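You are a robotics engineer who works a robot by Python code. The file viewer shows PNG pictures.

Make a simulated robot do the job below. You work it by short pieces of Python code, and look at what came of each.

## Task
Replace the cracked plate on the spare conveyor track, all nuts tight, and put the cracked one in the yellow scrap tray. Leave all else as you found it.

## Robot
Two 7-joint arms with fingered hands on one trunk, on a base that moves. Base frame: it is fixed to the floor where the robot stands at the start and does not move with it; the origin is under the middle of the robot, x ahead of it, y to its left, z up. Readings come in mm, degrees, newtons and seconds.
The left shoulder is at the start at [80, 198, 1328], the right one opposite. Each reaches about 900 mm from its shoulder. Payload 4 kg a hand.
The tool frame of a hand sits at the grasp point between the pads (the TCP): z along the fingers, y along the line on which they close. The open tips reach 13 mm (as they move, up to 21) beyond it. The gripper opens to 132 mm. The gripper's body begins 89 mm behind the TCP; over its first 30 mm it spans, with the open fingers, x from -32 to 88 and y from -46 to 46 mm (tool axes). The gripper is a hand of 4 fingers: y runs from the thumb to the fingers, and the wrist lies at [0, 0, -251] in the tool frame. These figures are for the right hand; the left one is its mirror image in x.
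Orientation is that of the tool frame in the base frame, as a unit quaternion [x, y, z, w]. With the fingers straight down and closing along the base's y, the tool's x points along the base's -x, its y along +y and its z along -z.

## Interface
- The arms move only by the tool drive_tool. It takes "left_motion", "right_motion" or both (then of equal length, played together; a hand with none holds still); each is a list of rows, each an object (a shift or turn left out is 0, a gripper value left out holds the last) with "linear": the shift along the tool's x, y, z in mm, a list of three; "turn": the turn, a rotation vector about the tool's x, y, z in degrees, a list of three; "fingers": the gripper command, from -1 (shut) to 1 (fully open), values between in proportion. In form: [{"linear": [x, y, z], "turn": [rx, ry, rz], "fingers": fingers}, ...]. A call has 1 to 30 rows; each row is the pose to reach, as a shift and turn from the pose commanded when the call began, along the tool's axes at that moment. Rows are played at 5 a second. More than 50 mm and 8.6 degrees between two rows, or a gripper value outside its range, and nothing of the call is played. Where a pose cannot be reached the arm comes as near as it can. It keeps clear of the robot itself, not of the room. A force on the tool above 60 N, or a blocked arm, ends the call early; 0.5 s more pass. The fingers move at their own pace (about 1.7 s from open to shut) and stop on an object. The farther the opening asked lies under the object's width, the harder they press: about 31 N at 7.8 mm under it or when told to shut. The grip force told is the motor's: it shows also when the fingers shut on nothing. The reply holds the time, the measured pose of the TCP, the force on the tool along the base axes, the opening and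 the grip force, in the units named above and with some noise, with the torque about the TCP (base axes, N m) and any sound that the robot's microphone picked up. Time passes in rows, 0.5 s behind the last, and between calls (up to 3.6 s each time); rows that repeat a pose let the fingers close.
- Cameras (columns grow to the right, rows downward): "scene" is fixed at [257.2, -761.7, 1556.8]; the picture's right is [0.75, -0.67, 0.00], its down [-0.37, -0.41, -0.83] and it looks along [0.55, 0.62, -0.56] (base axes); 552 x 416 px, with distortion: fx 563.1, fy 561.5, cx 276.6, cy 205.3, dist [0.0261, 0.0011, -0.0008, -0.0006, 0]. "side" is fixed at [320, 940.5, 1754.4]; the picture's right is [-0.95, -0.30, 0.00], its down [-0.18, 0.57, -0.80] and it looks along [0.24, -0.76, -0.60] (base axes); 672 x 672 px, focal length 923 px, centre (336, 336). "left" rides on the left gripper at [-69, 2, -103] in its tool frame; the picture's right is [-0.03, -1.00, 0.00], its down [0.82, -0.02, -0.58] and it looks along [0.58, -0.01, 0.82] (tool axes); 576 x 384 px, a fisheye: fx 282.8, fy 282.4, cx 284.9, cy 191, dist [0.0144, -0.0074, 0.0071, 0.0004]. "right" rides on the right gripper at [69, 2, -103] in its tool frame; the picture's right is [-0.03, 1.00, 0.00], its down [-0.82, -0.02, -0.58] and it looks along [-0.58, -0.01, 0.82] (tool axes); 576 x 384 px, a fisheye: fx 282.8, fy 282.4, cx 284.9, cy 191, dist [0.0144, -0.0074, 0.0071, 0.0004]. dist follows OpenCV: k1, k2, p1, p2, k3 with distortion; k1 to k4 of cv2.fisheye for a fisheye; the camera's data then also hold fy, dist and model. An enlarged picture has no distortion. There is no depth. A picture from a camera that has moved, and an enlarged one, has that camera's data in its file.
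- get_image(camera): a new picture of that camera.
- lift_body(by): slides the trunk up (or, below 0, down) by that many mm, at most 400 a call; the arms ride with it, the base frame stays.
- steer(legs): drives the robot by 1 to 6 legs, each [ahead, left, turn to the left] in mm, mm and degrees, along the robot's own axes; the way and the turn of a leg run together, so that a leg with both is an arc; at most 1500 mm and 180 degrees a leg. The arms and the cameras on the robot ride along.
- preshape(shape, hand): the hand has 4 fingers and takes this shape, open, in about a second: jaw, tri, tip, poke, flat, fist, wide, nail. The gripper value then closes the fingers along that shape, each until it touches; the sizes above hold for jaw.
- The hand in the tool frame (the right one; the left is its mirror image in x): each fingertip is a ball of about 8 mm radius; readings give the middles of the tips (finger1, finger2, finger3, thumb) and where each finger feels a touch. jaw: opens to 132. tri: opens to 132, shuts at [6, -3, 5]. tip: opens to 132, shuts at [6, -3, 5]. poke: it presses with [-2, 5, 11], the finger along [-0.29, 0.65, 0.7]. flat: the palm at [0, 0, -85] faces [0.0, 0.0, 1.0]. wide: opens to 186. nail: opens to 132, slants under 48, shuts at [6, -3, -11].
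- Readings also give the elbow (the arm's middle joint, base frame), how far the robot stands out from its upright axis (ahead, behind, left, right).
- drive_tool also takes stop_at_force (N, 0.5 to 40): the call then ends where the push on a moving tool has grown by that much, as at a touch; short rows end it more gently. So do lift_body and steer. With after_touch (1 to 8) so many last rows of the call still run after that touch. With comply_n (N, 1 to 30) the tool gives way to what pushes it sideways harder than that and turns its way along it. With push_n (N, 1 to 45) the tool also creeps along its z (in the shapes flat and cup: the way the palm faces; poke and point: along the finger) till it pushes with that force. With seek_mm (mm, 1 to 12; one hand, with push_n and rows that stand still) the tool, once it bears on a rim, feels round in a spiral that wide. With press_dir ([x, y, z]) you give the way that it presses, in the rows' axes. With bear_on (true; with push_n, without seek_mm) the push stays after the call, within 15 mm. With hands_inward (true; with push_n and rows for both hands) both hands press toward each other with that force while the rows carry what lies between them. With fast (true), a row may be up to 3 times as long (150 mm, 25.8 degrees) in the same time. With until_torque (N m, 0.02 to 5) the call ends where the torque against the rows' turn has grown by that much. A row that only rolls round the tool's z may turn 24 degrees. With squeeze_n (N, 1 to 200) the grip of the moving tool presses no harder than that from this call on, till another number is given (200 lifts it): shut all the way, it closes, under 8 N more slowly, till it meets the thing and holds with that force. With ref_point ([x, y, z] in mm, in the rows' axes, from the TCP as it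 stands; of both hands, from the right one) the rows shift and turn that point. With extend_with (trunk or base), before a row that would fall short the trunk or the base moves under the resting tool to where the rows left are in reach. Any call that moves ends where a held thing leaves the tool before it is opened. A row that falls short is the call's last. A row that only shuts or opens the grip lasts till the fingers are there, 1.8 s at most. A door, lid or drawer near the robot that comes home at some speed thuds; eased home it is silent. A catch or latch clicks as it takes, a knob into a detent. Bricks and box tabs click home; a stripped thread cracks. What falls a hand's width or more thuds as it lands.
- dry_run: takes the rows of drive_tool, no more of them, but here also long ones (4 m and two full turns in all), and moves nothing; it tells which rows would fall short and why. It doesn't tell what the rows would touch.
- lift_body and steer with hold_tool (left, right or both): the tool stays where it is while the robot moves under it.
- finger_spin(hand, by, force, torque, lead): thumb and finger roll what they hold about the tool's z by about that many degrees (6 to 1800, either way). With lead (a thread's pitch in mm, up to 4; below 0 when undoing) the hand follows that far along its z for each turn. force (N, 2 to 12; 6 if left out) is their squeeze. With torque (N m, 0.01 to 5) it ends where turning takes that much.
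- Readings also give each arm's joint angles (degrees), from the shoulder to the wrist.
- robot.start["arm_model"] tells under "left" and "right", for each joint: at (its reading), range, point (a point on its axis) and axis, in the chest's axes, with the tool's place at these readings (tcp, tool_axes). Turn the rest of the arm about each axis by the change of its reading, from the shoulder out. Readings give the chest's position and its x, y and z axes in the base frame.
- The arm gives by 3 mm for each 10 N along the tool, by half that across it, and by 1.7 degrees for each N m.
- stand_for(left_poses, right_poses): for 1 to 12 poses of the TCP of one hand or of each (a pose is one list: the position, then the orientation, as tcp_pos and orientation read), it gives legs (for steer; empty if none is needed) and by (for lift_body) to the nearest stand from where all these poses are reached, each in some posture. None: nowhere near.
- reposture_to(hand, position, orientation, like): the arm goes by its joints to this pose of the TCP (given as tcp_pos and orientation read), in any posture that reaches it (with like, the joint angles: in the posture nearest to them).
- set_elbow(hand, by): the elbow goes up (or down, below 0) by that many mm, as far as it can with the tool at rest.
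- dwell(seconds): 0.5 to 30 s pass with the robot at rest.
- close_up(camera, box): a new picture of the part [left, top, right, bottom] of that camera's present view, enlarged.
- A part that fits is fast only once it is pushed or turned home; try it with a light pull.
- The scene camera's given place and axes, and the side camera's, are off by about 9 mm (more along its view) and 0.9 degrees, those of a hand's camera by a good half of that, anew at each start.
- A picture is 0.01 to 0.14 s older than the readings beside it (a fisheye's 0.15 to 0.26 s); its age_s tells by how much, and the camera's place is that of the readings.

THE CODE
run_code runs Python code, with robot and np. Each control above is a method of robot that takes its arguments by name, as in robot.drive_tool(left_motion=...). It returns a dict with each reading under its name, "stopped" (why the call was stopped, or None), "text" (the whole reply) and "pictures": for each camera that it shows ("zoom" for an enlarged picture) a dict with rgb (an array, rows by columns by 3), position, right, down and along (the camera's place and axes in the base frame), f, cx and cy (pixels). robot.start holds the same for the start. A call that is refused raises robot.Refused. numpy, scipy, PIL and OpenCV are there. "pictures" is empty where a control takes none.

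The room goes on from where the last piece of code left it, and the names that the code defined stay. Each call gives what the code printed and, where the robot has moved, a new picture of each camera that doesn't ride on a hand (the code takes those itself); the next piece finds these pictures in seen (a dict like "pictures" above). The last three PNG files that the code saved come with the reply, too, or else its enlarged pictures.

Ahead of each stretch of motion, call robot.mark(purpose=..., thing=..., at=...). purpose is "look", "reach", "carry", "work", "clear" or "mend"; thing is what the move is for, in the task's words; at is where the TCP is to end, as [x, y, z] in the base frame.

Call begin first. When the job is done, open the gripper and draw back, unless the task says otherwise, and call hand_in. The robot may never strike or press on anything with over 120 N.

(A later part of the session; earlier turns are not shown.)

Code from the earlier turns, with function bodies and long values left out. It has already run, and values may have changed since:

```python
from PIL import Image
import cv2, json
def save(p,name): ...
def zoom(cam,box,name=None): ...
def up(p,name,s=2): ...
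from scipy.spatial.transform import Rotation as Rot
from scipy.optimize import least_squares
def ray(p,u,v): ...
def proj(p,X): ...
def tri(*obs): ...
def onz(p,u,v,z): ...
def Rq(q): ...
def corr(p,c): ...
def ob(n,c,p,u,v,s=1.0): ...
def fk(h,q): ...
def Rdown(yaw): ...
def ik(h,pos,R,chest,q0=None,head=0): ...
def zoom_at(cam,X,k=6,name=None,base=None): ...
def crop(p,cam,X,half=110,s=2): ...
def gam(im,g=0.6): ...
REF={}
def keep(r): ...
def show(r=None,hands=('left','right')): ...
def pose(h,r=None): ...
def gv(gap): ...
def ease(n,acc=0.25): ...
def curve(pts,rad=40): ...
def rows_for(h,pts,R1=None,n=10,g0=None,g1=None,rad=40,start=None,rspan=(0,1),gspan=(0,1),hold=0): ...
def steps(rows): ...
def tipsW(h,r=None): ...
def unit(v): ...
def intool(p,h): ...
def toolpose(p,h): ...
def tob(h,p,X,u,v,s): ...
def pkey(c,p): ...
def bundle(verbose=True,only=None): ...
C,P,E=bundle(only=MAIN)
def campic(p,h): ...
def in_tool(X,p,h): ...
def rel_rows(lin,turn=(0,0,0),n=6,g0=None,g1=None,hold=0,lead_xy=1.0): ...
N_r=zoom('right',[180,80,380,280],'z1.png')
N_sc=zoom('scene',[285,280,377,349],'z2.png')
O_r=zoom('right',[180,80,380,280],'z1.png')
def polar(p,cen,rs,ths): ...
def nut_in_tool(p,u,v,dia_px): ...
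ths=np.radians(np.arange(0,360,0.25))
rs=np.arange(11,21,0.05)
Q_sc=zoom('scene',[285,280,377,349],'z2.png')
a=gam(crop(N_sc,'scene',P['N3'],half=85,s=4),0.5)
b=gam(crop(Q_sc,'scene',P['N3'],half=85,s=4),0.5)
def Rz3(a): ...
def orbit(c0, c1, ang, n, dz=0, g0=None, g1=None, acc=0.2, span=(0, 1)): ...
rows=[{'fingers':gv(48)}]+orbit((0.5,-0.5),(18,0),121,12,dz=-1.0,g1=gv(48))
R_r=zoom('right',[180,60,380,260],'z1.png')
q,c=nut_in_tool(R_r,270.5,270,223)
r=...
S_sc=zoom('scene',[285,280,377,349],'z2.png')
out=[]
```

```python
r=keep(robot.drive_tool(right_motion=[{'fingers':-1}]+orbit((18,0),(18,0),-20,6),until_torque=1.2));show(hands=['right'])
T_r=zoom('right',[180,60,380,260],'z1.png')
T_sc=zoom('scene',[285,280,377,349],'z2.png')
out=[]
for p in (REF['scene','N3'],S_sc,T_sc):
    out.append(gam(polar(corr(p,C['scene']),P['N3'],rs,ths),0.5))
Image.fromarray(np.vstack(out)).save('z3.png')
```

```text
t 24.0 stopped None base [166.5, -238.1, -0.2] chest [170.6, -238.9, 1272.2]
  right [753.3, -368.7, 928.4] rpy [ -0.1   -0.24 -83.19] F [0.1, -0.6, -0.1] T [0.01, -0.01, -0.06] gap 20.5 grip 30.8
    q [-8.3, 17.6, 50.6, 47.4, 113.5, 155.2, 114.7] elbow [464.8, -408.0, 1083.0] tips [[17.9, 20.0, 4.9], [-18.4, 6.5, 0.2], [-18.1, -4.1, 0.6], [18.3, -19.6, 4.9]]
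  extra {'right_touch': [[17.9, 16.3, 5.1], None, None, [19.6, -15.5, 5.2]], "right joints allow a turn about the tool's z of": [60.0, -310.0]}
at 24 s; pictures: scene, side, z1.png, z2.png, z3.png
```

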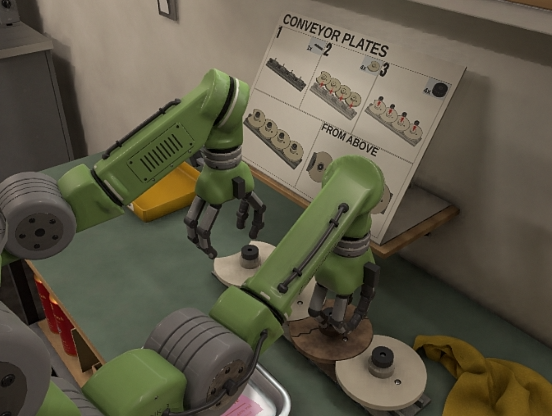

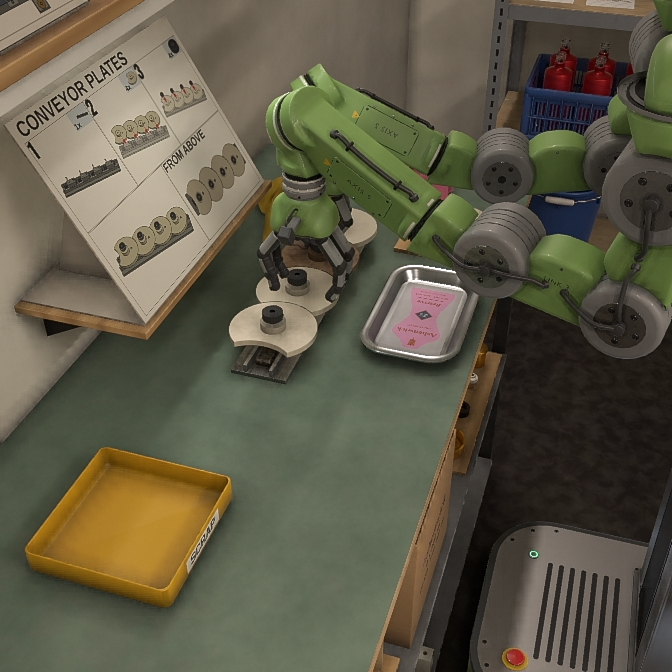

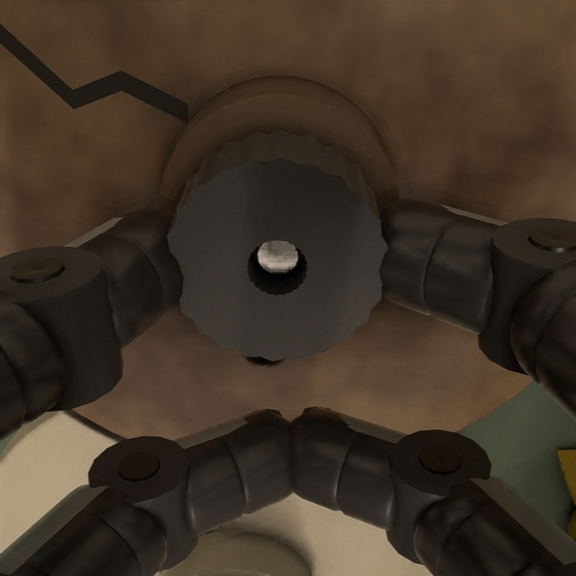

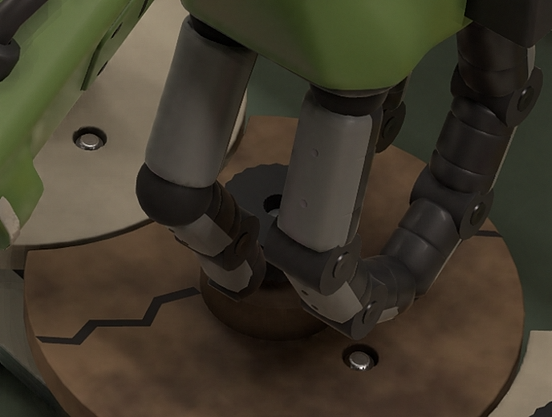

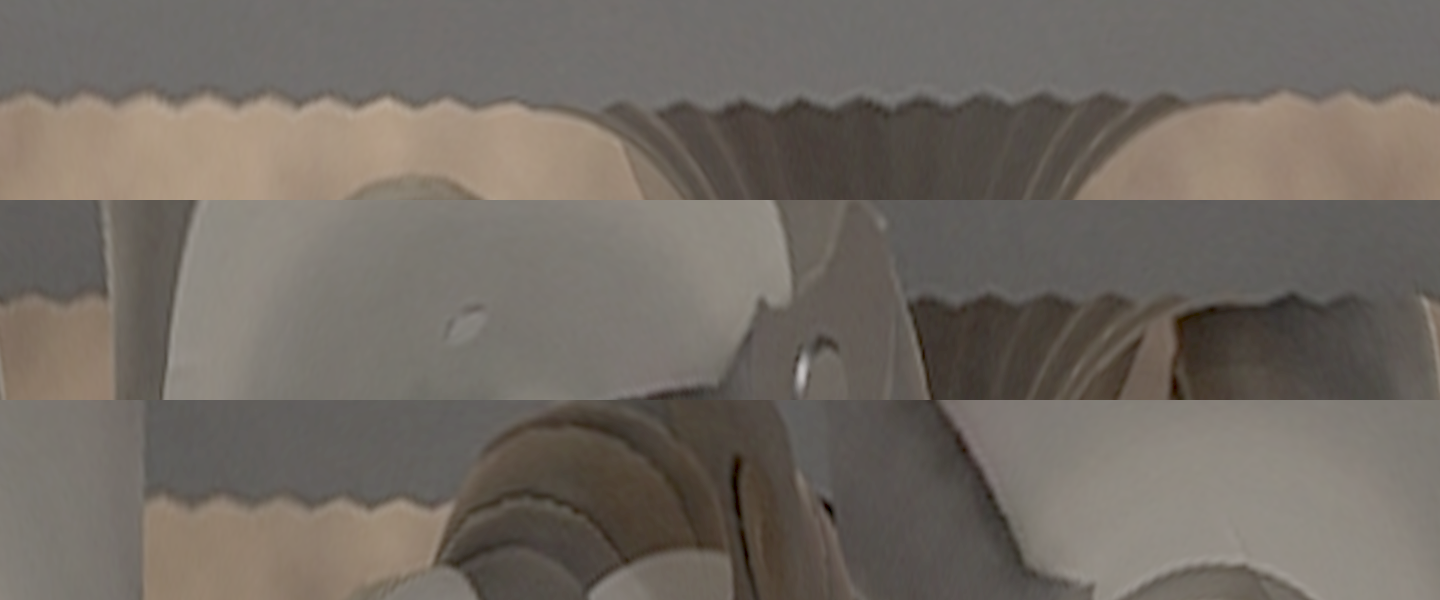

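```python
r=keep(robot.drive_tool(right_motion=orbit((18.3,0),(18.3,0),-258,24,dz=-0.8),fast=True));show(hands=['right'])
U_r=zoom('right',[180,60,380,260],'z1.png')
U_sc=zoom('scene',[285,280,377,349],'z2.png')
U_l=zoom('left',[285,260,385,360],'z3.png')
```

```text
t 29.1 stopped None base [166.5, -238.1, -0.2] chest [169.9, -238.9, 1267.1]
  right [732.6, -347.1, 930.3] rpy [ -0.33  -0.24 175.41] F [1.4, 4.0, -1.1] T [0.04, 0.01, 0.04] gap 20.2 grip 31.1
    q [-10.7, 7.5, 83.5, 13.6, 131.8, 132.2, -123.5] elbow [432.4, -406.3, 1141.7] tips [[17.9, 20.0, 4.9], [-18.4, 6.5, 0.2], [-18.1, -4.1, 0.6], [19.6, -19.6, 4.5]]
  extra {'right_touch': [[17.8, 16.6, 4.1], None, None, [19.2, -15.3, 4.8]], "right joints allow a turn about the tool's z of": [320.0, -50.0]}
at 29 s; pictures: scene, side, z1.png, z2.png, z3.png
```

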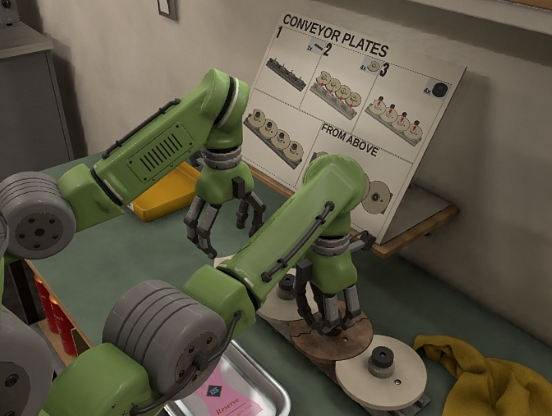

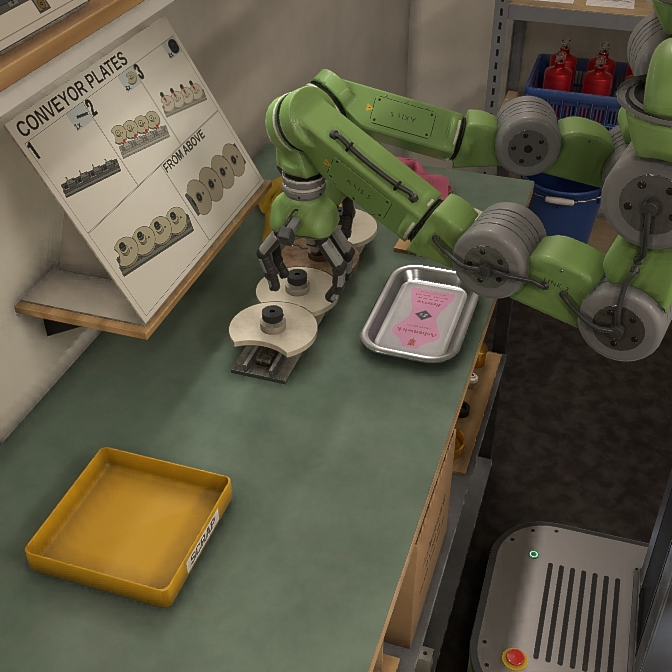

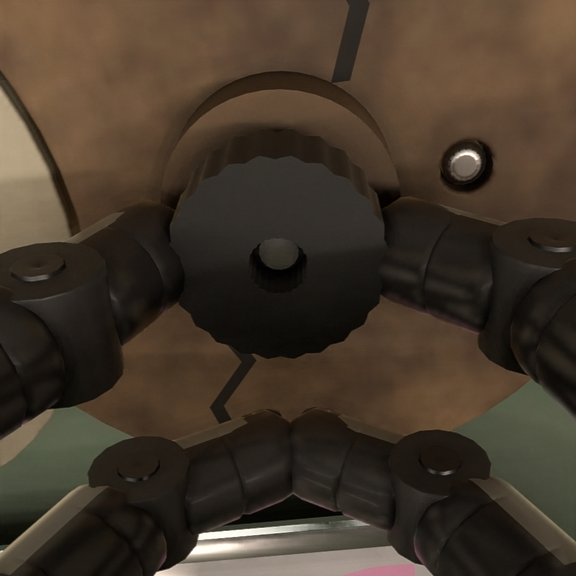

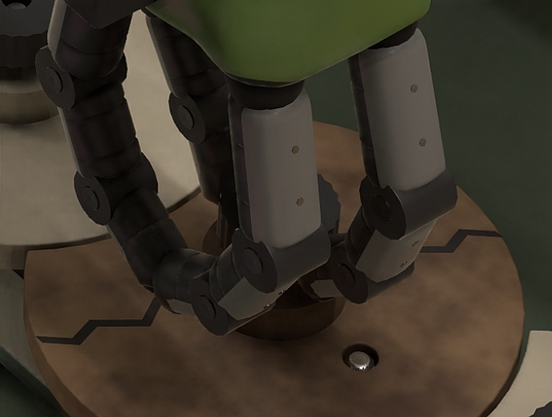

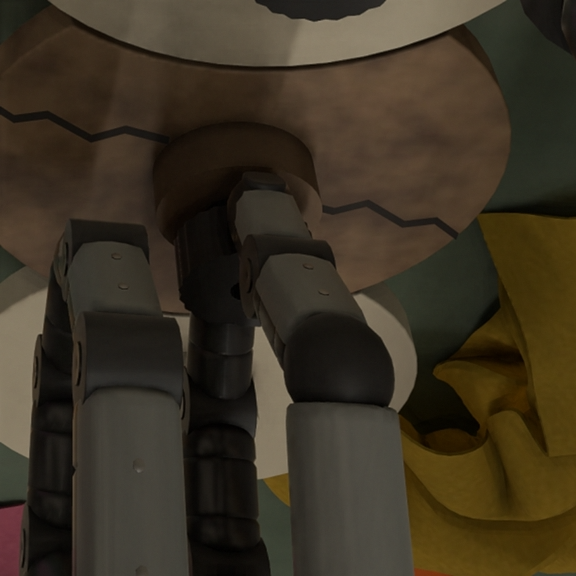

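```python
AX=(18.4,0)
def top_center(p,cam,guess,zs=None):
    # fit the nut's bore in a fixed camera: darkest disc against the grey top face
    q=corr(p,C[cam]);g=cv2.cvtColor(np.asarray(p['rgb']).astype(np.uint8),cv2.COLOR_RGB2GRAY).astype(np.float32)
    g=cv2.GaussianBlur(g,(0,0),0.7);t=np.radians(np.arange(0,360,6));best=[]
    def ring(c,r):
        uv=proj(q,np.stack([c[0]+r*np.cos(t),c[1]+r*np.sin(t),np.full_like(t,c[2])],1)).astype(np.float32)
        return cv2.remap(g,uv[None,:,0],uv[None,:,1],cv2.INTER_LINEAR)[0]
    for dz in np.arange(-2,16,0.1):
        c=np.array(guess)+[0,0,dz]
        best.append((np.mean(np.clip(ring(c,4.7)-ring(c,3.9),-8,15)),dz))
    return max(best)
def rise(name=None):
    p=zoom('scene',[285,270,377,339],name); s,dz=top_center(p,'scene',P['N3']); return round(dz-Z0,2),round(float(s),1),p
Z0=top_center(REF['scene','N3'],'scene',P['N3']);print(Z0);Z0=Z0[1]
robot.mark(purpose='work',thing='nut of the cracked plate',at=[746,-367,930])
r=keep(robot.drive_tool(right_motion=[{'fingers':gv(44)}]+orbit(AX,AX,290,15,dz=-0.5),fast=True));show(hands=['right'])
print(rise('z2.png')[:2])
V_r=zoom('right',[180,60,380,260],'z1.png')
```

```text
(np.float32(10.512171), np.float64(0.5000000000000022))
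t 34.6 stopped None base [166.5, -238.1, -0.2] chest [170.1, -239.4, 1270.6]
  right [744.5, -366.9, 929.7] rpy [  -0.12   -0.19 -115.  ] F [0.4, -0.2, -0.8] T [0.0, 0.03, 0.0] gap 44.7 grip 0.0
    q [-8.6, 17.2, 47.2, 54.0, 104.3, 165.3, 137.6] elbow [459.3, -404.1, 1071.8] tips [[17.8, 30.4, 4.5], [-17.6, 29.8, 5.2], [-19.4, -29.7, 5.4], [18.5, -29.7, 5.5]]
  extra {"right joints allow a turn about the tool's z of": [30.0, -340.0]}
(np.float64(0.7), 12.5)
at 35 s; pictures: scene, side, z2.png, z1.png
```

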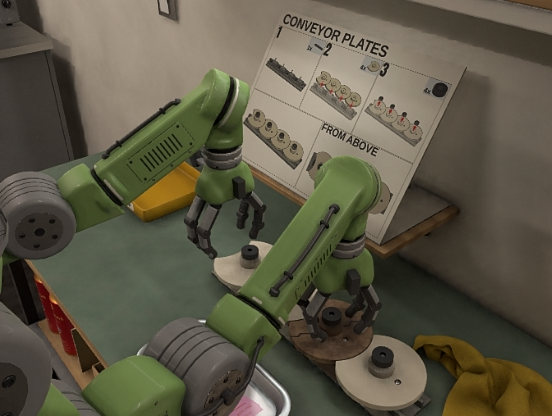

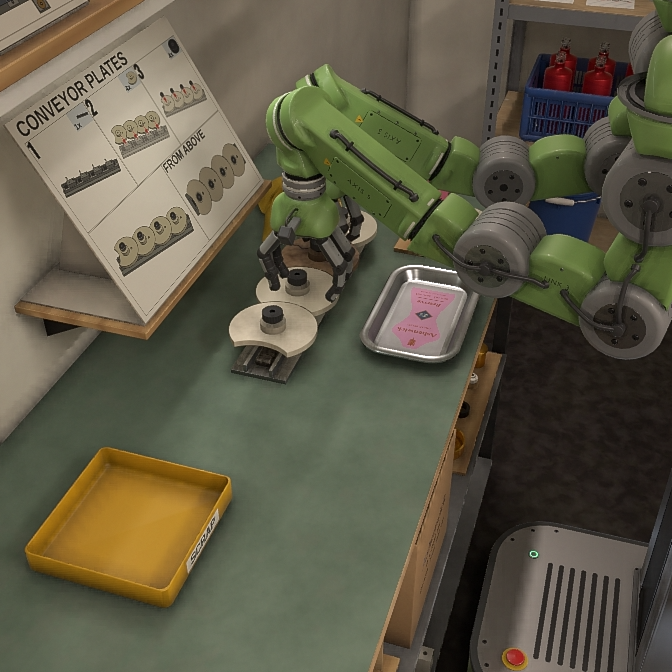

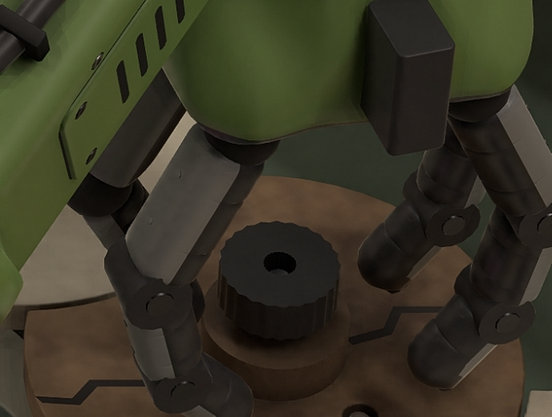

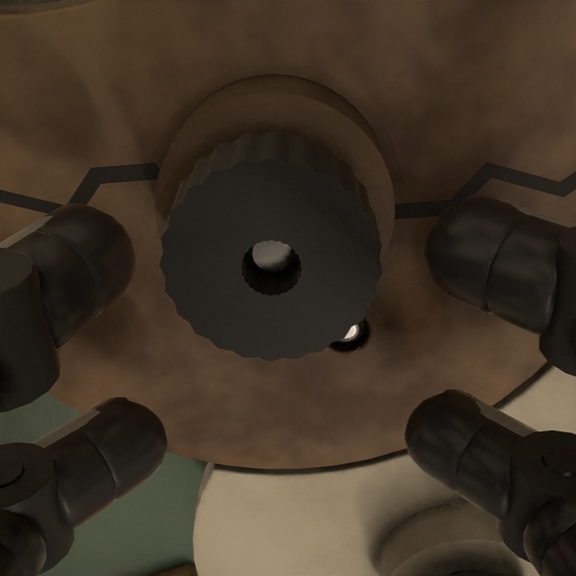

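```python
def brief(r,h='right'):
    e=Rot.from_matrix(Rq(r[h+'_orientation'])@np.diag([-1.,1,-1])).as_euler('xyz',degrees=True)
    print(r['t'],r['stopped'],r[h+'_tcp_pos'],'yaw',round(e[2],1),'F',r[h+'_contact_force'],'T',r[h+'_ft_torque'],'gap',r[h+'_finger_gap'],r[h+'_grasp_force'],'q',r[h+'_joint angles'])
def stroke(ang,dz,n=18,**kw):
    r=keep(robot.drive_tool(right_motion=[{'fingers':-1}]+orbit(AX,AX,ang,n,dz=dz),fast=True,**kw));brief(r);return r
def back(ang,dz=0):
    r=keep(robot.drive_tool(right_motion=[{'fingers':gv(44)}]+orbit(AX,AX,ang,15,dz=dz),fast=True));brief(r);return r
for i in range(3):
    r=stroke(-298,-0.95)
    if r['stopped'] or np.linalg.norm(r['right_contact_force'])>15: break
    r=back(298)
    z,s,p=rise('z2.png');print('rise',z,s)
    if r['stopped']: break
V_r=zoom('right',[180,60,380,260],'z1.png')
```

```text
39.5 None [733.0, -350.2, 930.0] yaw -176.6 F [-3.1, 3.3, 0.1] T [0.01, 0.02, 0.02] gap 17.9 31.5 q [-10.4, 7.7, 83.1, 13.9, 131.8, 132.3, -132.0]
44.5 None [744.8, -366.9, 932.6] yaw -115.2 F [0.0, 0.5, -1.1] T [0.04, -0.01, -0.01] gap 43.8 0.0 q [-8.6, 17.2, 45.9, 55.5, 104.4, 165.3, 137.7]
rise 1.1 14.4
49.4 None [732.2, -350.4, 930.9] yaw -176.6 F [-2.4, 2.4, 0.7] T [-0.02, 0.03, 0.03] gap 17.1 31.2 q [-10.5, 7.7, 85.1, 10.5, 133.4, 129.8, -130.2]
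54.4 None [745.7, -367.1, 931.4] yaw -115.1 F [1.0, 0.6, -0.5] T [-0.02, -0.03, 0.02] gap 44.6 0.1 q [-8.6, 18.0, 43.4, 57.3, 104.4, 165.3, 137.6]
rise 2.2 15.0
59.4 None [733.8, -350.4, 932.0] yaw -177.1 F [-1.3, 0.8, 0.2] T [-0.01, 0.05, -0.01] gap 17.7 30.6 q [-10.5, 7.3, 85.1, 10.3, 134.1, 128.6, -129.0]
64.2 None [743.7, -367.6, 931.9] yaw -115.2 F [0.3, 0.4, 0.4] T [-0.01, -0.01, 0.02] gap 43.9 0.0 q [-8.5, 17.7, 43.3, 57.7, 104.4, 165.3, 137.6]
rise 3.0 15.0
at 64 s; pictures: scene, side, z2.png, z1.png
```

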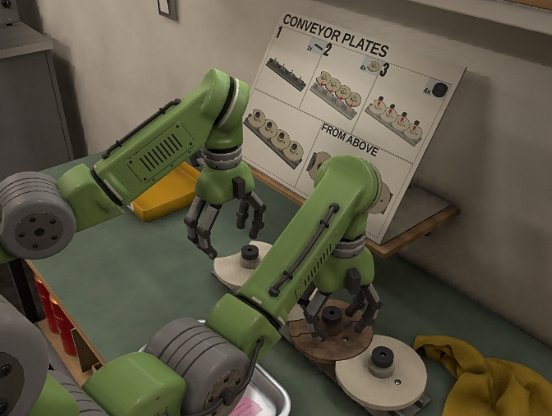

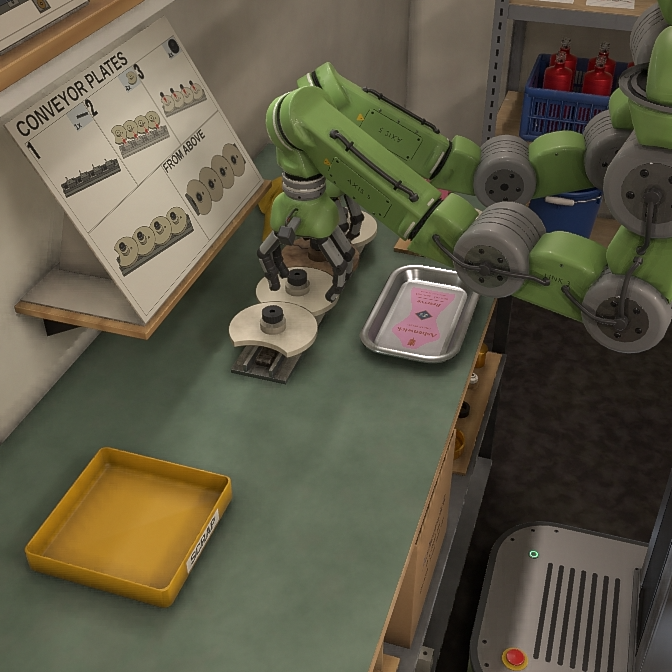

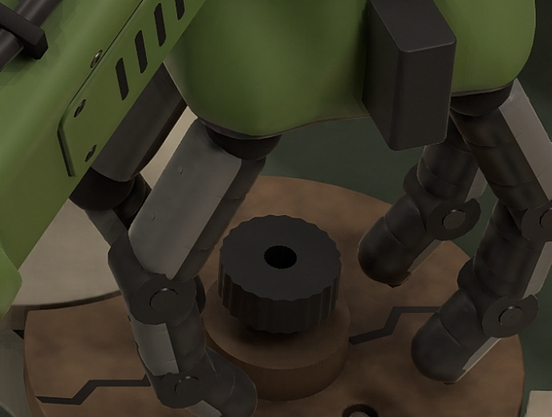

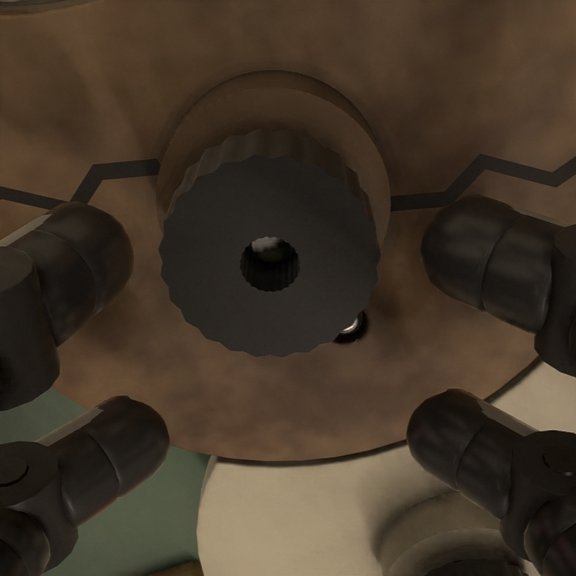

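```python
def stroke_pull(ang=-298,lead=-0.83,pull=-2.2):
    rows=orbit(AX,AX,ang,18,dz=lead)
    for k,f in ((-3,0.3),(-2,0.7),(-1,1.0)): rows[k]['linear'][2]=round(rows[k]['linear'][2]+pull*f,2)
    r=keep(robot.drive_tool(right_motion=[{'fingers':-1}]+rows,fast=True));brief(r);return r
for i in range(3):
    r=stroke_pull()
    W_r=zoom('right',[180,60,380,260],'z1.png')
    if r['stopped'] or np.linalg.norm(r['right_contact_force'])>15 or r['right_contact_force'][2]>-1.8: print('check');break
    r=back(298,dz=2.2)
    z,s,p=rise('z2.png');print('rise',z,s)
    if r['stopped']: break
```

```text
69.0 None [732.9, -350.4, 933.7] yaw -176.7 F [1.3, 2.8, -5.5] T [0.02, 0.11, 0.04] gap 16.2 30.9 q [-10.6, 6.8, 83.6, 13.3, 132.6, 130.6, -130.5]
74.1 None [745.0, -365.7, 934.6] yaw -114.9 F [0.0, 0.4, 0.1] T [-0.01, -0.03, -0.01] gap 44.9 0.1 q [-8.7, 18.0, 43.0, 57.6, 104.4, 165.3, 137.6]
rise 3.9 15.0
78.9 None [732.9, -348.9, 936.0] yaw -177.0 F [-9.7, 0.9, 1.7] T [0.0, 0.02, 0.02] gap 17.7 30.5 q [-10.7, 7.9, 82.9, 12.9, 132.1, 131.3, -130.6]
check
at 79 s; pictures: scene, side, z2.png, z1.png
```

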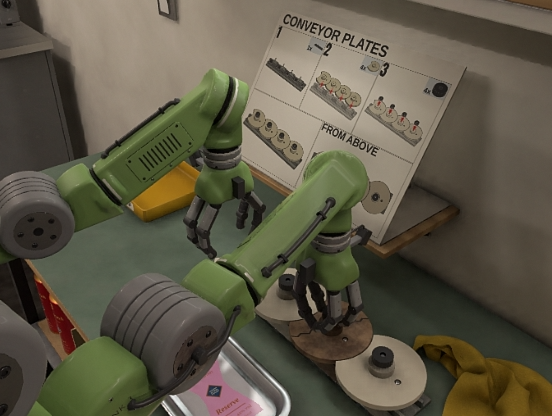

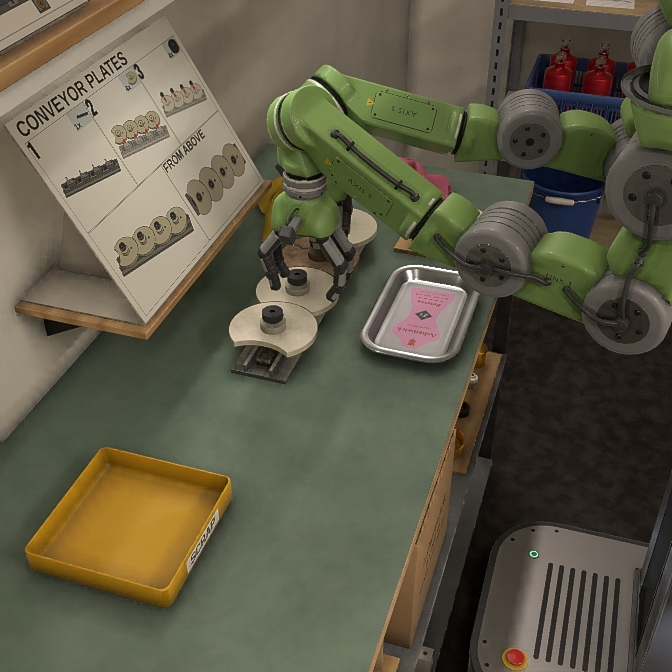

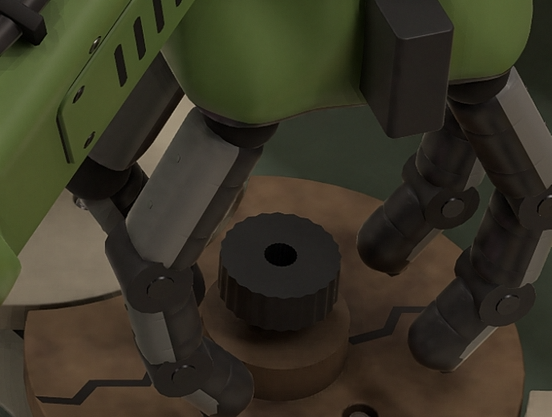

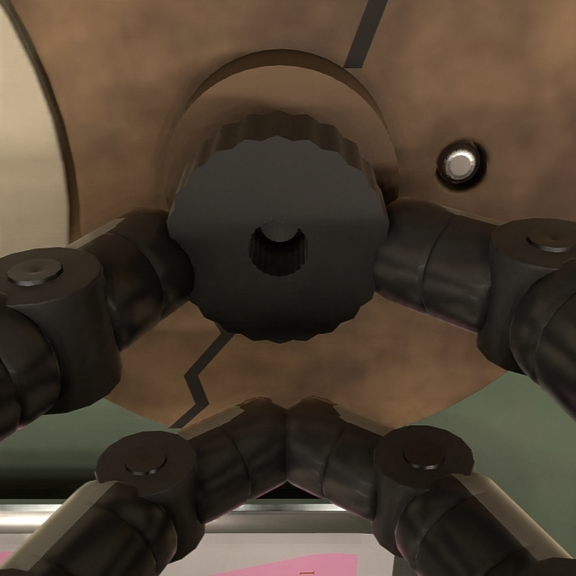

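```python
show(hands=['right'])
def gray(p,s=0.8): return cv2.GaussianBlur(cv2.cvtColor(np.asarray(p['rgb']).astype(np.uint8),cv2.COLOR_RGB2GRAY).astype(np.float32),(0,0),s)
def circ(c,r,n=120,R=np.eye(3),a0=0,a1=360):
    t=np.radians(np.linspace(a0,a1,n));return np.array(c)+np.stack([r*np.cos(t),r*np.sin(t),0*t],1)@R.T
def overlay(p,q,curves,name=None,s=2,g=0.55):
    im=cv2.resize(gam(p['rgb'],g),None,fx=s,fy=s,interpolation=cv2.INTER_CUBIC)
    for cv_,col in curves:
        for u,v in proj(q,cv_): cv2.circle(im,(int(round((u+.5)*s-.5)),int(round((v+.5)*s-.5))),1,col,-1)
    if name: Image.fromarray(im).save(name)
    return im
def fit_circle_pts(q,pts,r,c0):
    def f(c):
        out=[]
        for (u,v),rr_ in zip(pts,r):
            o,d=ray(q,u,v);X=o+d*(c[2]-o[2])/d[2];out.append(np.hypot(*(X-c)[:2])-rr_)
        return out
    s=least_squares(f,c0);return s.x,np.std(s.fun)
ims=[]
for p,u,v,w in ((N_r,280.5,306,205),(V_r,269.5,264,217),(W_r,278,248,216)):
    q,c=nut_in_tool(p,u,v,w);print(c)
    ims.append(overlay(p,q,[(circ(c,16),(255,0,0)),(circ(c,4.3,40),(255,0,0)),(circ(c+[0,0,12],16),(0,255,0))])[60:860,300:820])
Image.fromarray(np.hstack(ims)).save('z1.png')
X_sc=zoom('scene',[285,270,377,339],'z2.png')
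X_l=zoom('left',[285,260,385,360],'z3.png')
```

```text
t 78.9 stopped None base [166.5, -238.2, -0.2] chest [167.2, -240.4, 1278.5]
  right [732.9, -348.9, 936.0] rpy [   0.11   -0.23 -177.02] F [-9.7, 0.9, 1.7] T [0.0, 0.02, 0.02] gap 17.7 grip 30.5
    q [-10.7, 7.9, 82.9, 12.9, 132.1, 131.3, -130.6] elbow [431.2, -403.0, 1152.2] tips [[17.8, 19.9, 5.5], [-18.1, 4.0, 4.8], [-18.0, -3.9, 4.6], [17.7, -19.3, 3.9]]
  extra {'right_touch': [[20.2, 15.4, 4.2], None, None, [18.7, -15.3, 4.4]], "right joints allow a turn about the tool's z of": [330.0, -40.0]}
[ 0.71 -0.12 -1.4 ]
[18.11 -1.17  0.06]
[19.8   0.11  1.87]
at 79 s; pictures: z1.png, z2.png, z3.png
```

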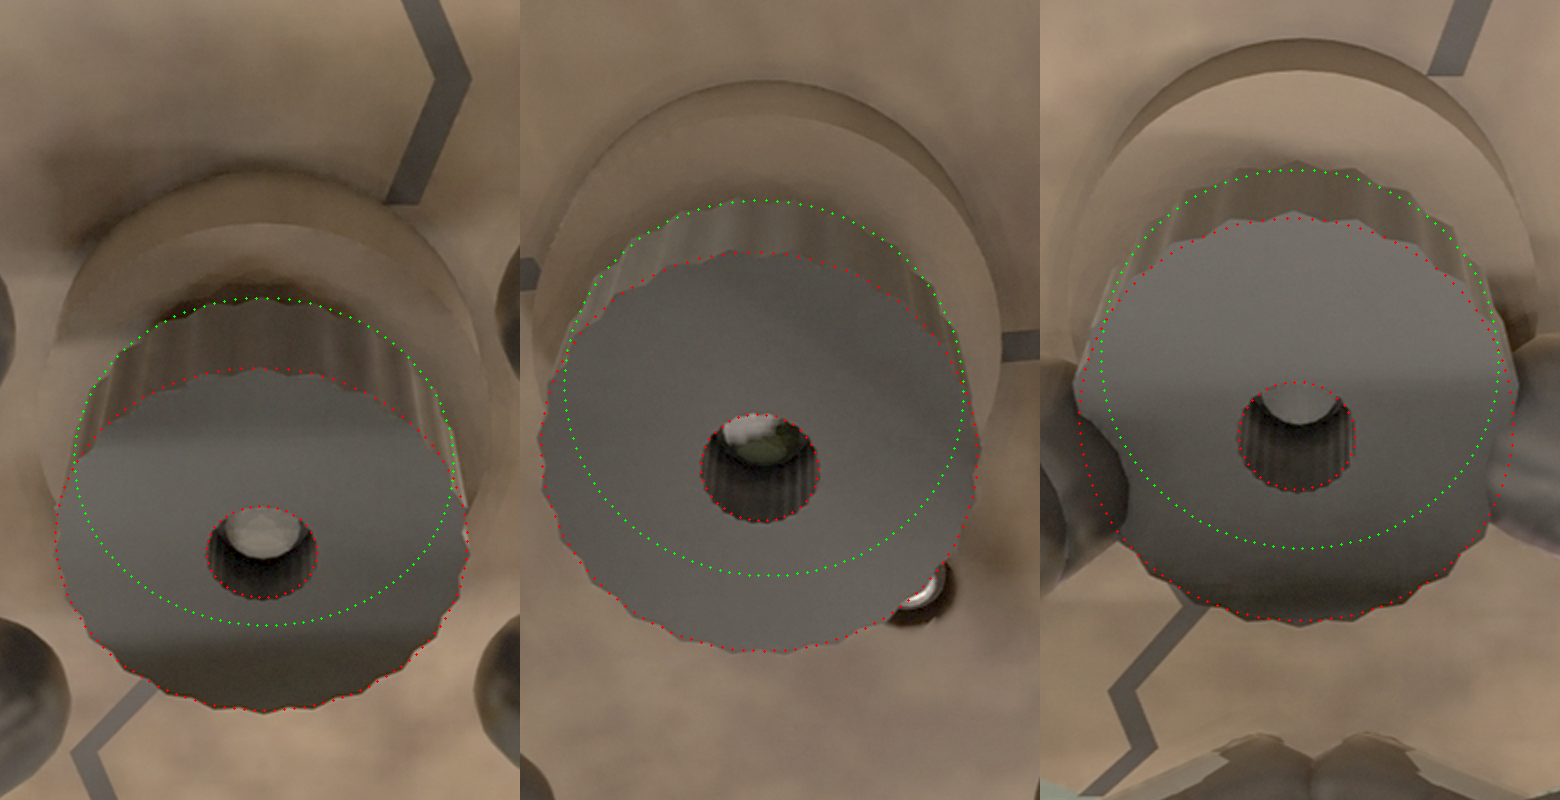

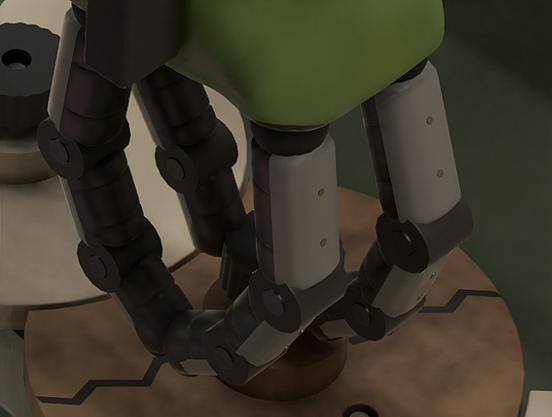

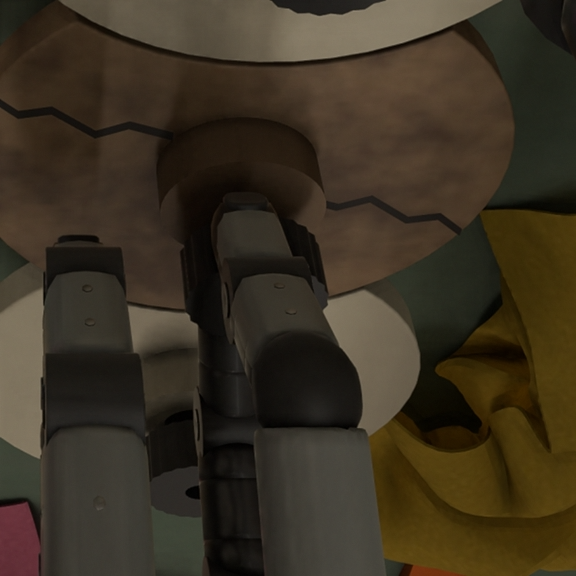

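```python
from scipy.optimize import minimize
def sample(g,q,X):
    uv=proj(q,X).astype(np.float32);return cv2.remap(g,uv[None,:,0],uv[None,:,1],cv2.INTER_LINEAR)[0]
def edge_pts(p,q,c,r,w,angs,sign=0,R=np.eye(3),s=1.0,color=False):
    rgb=cv2.GaussianBlur(np.sqrt(np.asarray(p['rgb']).astype(np.float32)),(0,0),s)
    dr=np.arange(-w,w+1e-6,w/30);pts=[];st_=[]
    for a in np.radians(angs):
        X=np.array(c)+np.outer(r+dr,R@[np.cos(a),np.sin(a),0])
        uv=proj(q,X).astype(np.float32)
        v=cv2.remap(rgb,uv[None,:,0],uv[None,:,1],cv2.INTER_LINEAR,borderMode=cv2.BORDER_REPLICATE)[0]
        gr=np.gradient(v,axis=0)
        m=np.linalg.norm(gr,axis=1) if sign==0 else sign*gr.sum(1)
        m=np.convolve(m,np.ones(5)/5,'same');k=np.argmax(m[2:-2])+2
        pts.append(uv[k]);st_.append(m[k])
    return np.array(pts),np.array(st_)
def plane_hits(q,pts,c,n):
    out=[]
    for u,v in pts:
        o,d=ray(q,float(u),float(v));out.append(o+d*((np.array(c)-o)@n)/(d@n))
    return np.array(out)
def fit_nut(p,c0,angs=None):
    q=corr(intool(p,'right'),C['right']);c=np.array(c0,float);n=np.array([0,0,1.])
    angs=np.arange(100,261,2.5) if angs is None else angs
    for w in (3,1.5,1.0):
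        pb,_=edge_pts(p,q,c,4.3,min(w,2.2),np.arange(70,291,10),sign=1)
        po,_=edge_pts(p,q,c,16.1,w,angs)
        D=np.array([ray(q,float(u),float(v))[1] for u,v in np.vstack([pb,po])]);o=q['position']
        rr_=np.r_[np.full(len(pb),4.3),np.full(len(po),16.1)]
        def f(c):
            X=o+D*((c[2]-o[2])/D[:,2:3]);return np.hypot(*(X-c)[:,:2].T)-rr_
        s=least_squares(f,c,loss='soft_l1',f_scale=0.3);c=s.x
    return c,round(float(np.median(np.abs(s.fun))),2)
for p,c0 in ((N_r,[0.7,0,-1.4]),(R_r,[18.6,-1,-2]),(V_r,[18,-1,0])): print(fit_nut(p,c0))
r=back(298,dz=4.2)
z,s,p=rise('z2.png');print('rise',z,s)
V_r=zoom('right',[180,60,380,260],'z1.png');print(fit_nut(V_r,[18,-1,-1.5]))
```

```text
(array([-0.2 , -0.22, -0.38]), 0.14)
(array([17.65, -1.08, -1.62]), 0.12)
(array([17.93, -1.13,  0.18]), 0.13)
84.1 None [745.5, -365.3, 933.7] yaw -115.3 F [-0.1, 0.0, -0.1] T [-0.01, 0.01, -0.03] gap 44.1 0.0 q [-8.7, 17.9, 44.2, 56.3, 104.3, 165.3, 137.9]
rise 5.1 15.0
(array([17.11, -0.77, -1.55]), 0.1)
at 84 s; pictures: scene, side, z2.png, z1.png
```

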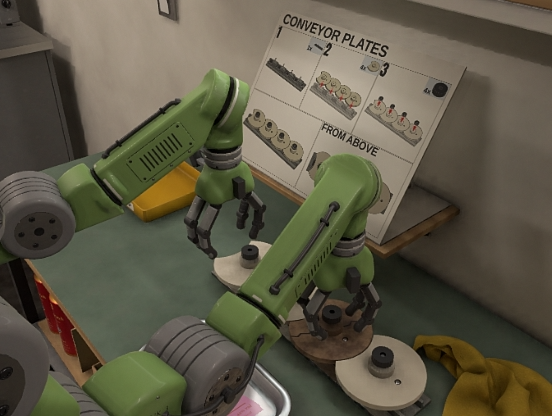

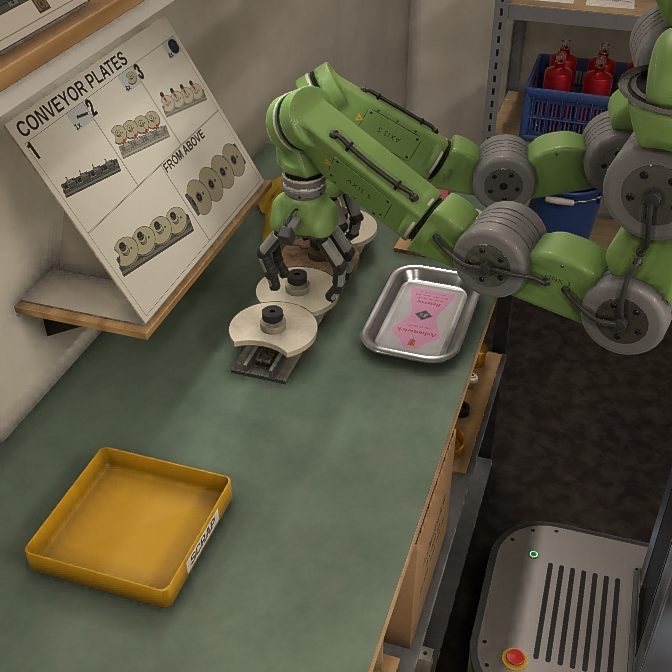

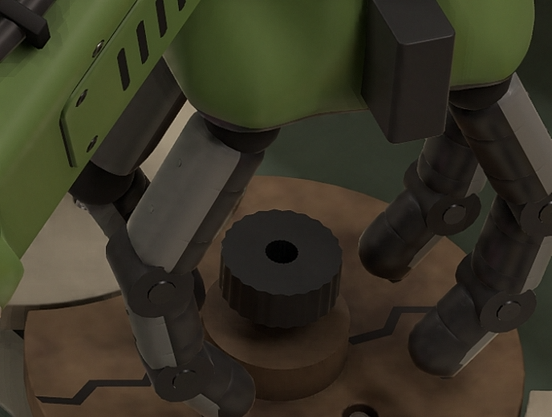

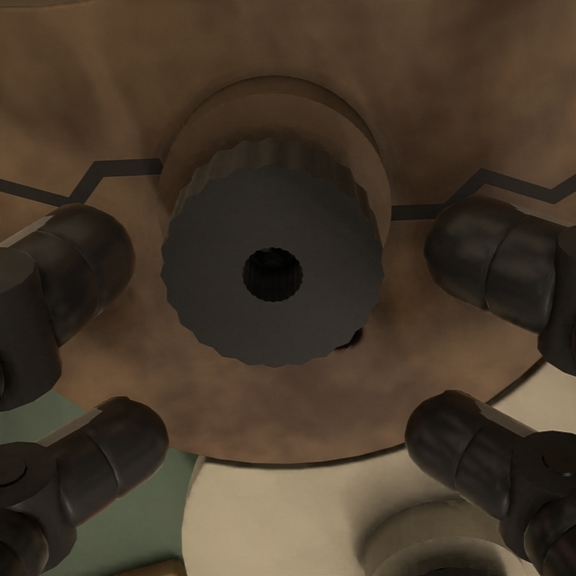

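```python
AX=(18.0,0)
def stroke_pull(ang=-298,lead=-0.9,pull=-1.8,fix=(0,0,0),sq=16):
    rows=orbit(AX,AX,ang,18,dz=lead)
    for k,f in ((-3,0.3),(-2,0.7),(-1,1.0)): rows[k]['linear'][2]=round(rows[k]['linear'][2]+pull*f,2)
    rows=[{'linear':[0,0,0],'fingers':-1}]+rows
    if np.any(fix):
        rows=[{'linear':[0,0,0],'fingers':gv(36)}]+rows
    for x in rows: x['linear']=[round(float(a+b),2) for a,b in zip(x['linear'],fix)]
    r=keep(robot.drive_tool(right_motion=rows,fast=True,squeeze_n=sq));brief(r);print('   touch',r.get('right_touch'));return r
cn=np.array([17.1,-0.8,-1.55])
for i in range(2):
    fix=cn-[18,0,-2.2];fix=np.where(np.abs(fix)>0.6,fix*0.7,0)
    r=stroke_pull(fix=fix)
    W_r=zoom('right',[180,60,380,260],'z1.png');print('   held',fit_nut(W_r,[18.5,0,-1],np.r_[np.arange(135,226,2.5),np.arange(-50,51,2.5)]))
    if r['stopped'] or np.linalg.norm(r['right_contact_force'])>15 or r['right_contact_force'][2]>-1.5: print('check');break
    r=back(298,dz=1.8)
    z,s,p=rise('z2.png');V_r=zoom('right',[180,60,380,260]);cn,e=fit_nut(V_r,[18,-0.5,-2]);print('rise',z,s,cn,e)
    if r['stopped']: break
```

```text
89.5 None [733.7, -350.2, 935.0] yaw -176.8 F [0.1, 1.9, -0.1] T [0.03, -0.01, 0.06] gap 14.7 16.4 q [-10.5, 7.2, 83.1, 14.3, 131.8, 131.9, -131.4]
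   touch [[19.2, 14.9, 4.9], None, None, [17.6, -15.2, 5.1]]
   held (array([17.33, -0.07, -2.97]), 0.14)
check
at 89 s; pictures: scene, side, z1.png
```

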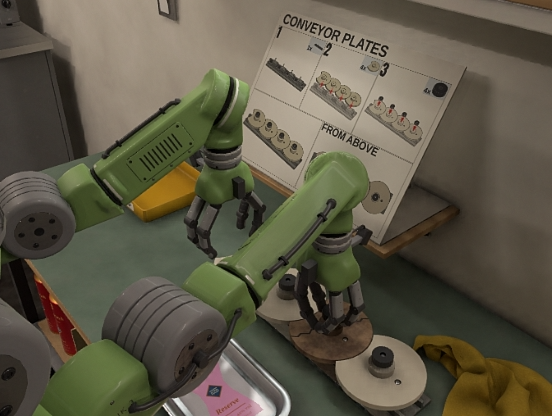

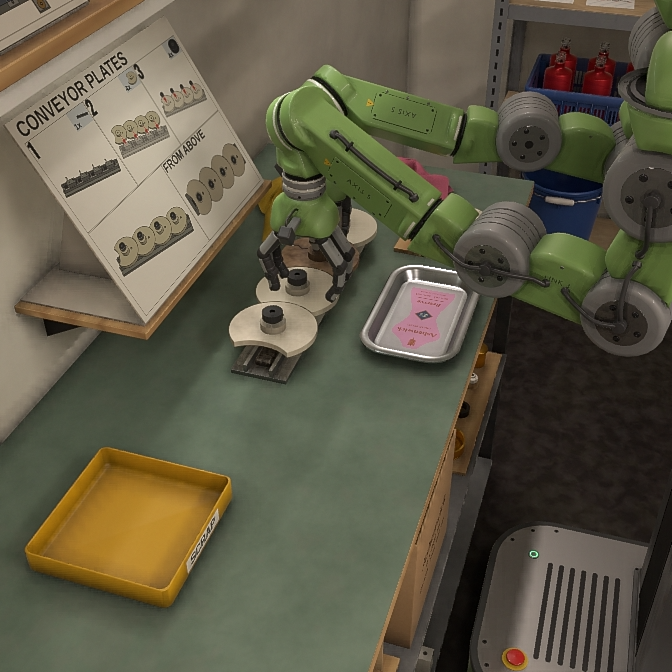

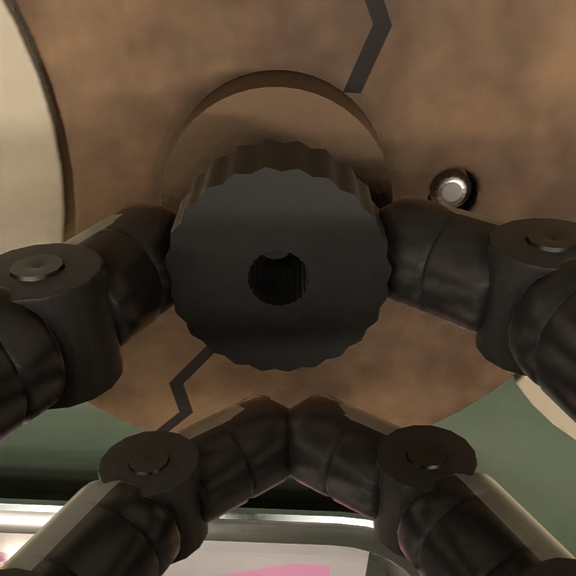

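```python
def hub_z(p,cn,uv_top):
    q=corr(intool(p,'right'),C['right']);o,d=ray(q,*uv_top)
    t=(cn[0]+20-o[0])/d[0];return (o+d*t)[2]
def pin_z(p,cn,uv):
    q=corr(intool(p,'right'),C['right']);o,d=ray(q,*uv)
    zs=np.arange(20,50,0.05);X=o+np.outer((zs-o[2])/d[2],d);k=np.argmin(np.abs(np.hypot(*(X[:,:2]-cn[:2]).T)-33.25));return zs[k]
cU=fit_nut(U_r,[18.5,0,-1],np.r_[np.arange(135,226,2.5),np.arange(-50,51,2.5)])[0]
cW=fit_nut(W_r,[18.5,0,-1],np.r_[np.arange(135,226,2.5),np.arange(-50,51,2.5)])[0]
print(cU,hub_z(U_r,cU,(280,89))-cU[2],pin_z(U_r,cU,(467,166))-cU[2])
print(cW,hub_z(W_r,cW,(278,86))-cW[2],pin_z(W_r,cW,(453,189))-cW[2])
X_sc=zoom('scene',[285,270,377,339]);X_l=zoom('left',[300,270,360,330])
Image.fromarray(cv2.resize(gam(X_sc['rgb'],0.5),None,fx=2,fy=2,interpolation=cv2.INTER_CUBIC)).save('z2.png')
Image.fromarray(gam(X_l['rgb'],0.5)).save('z3.png')
Image.fromarray(cv2.resize(gam(W_r['rgb'],0.5),None,fx=2,fy=2,interpolation=cv2.INTER_CUBIC)).save('z1.png')
```

```text
[18.16 -0.05 -0.64] 19.87392956951696 29.44405720427619
[17.33 -0.07 -2.97] 27.78318622217227 42.02199799440789
at 89 s; pictures: z2.png, z3.png, z1.png
```

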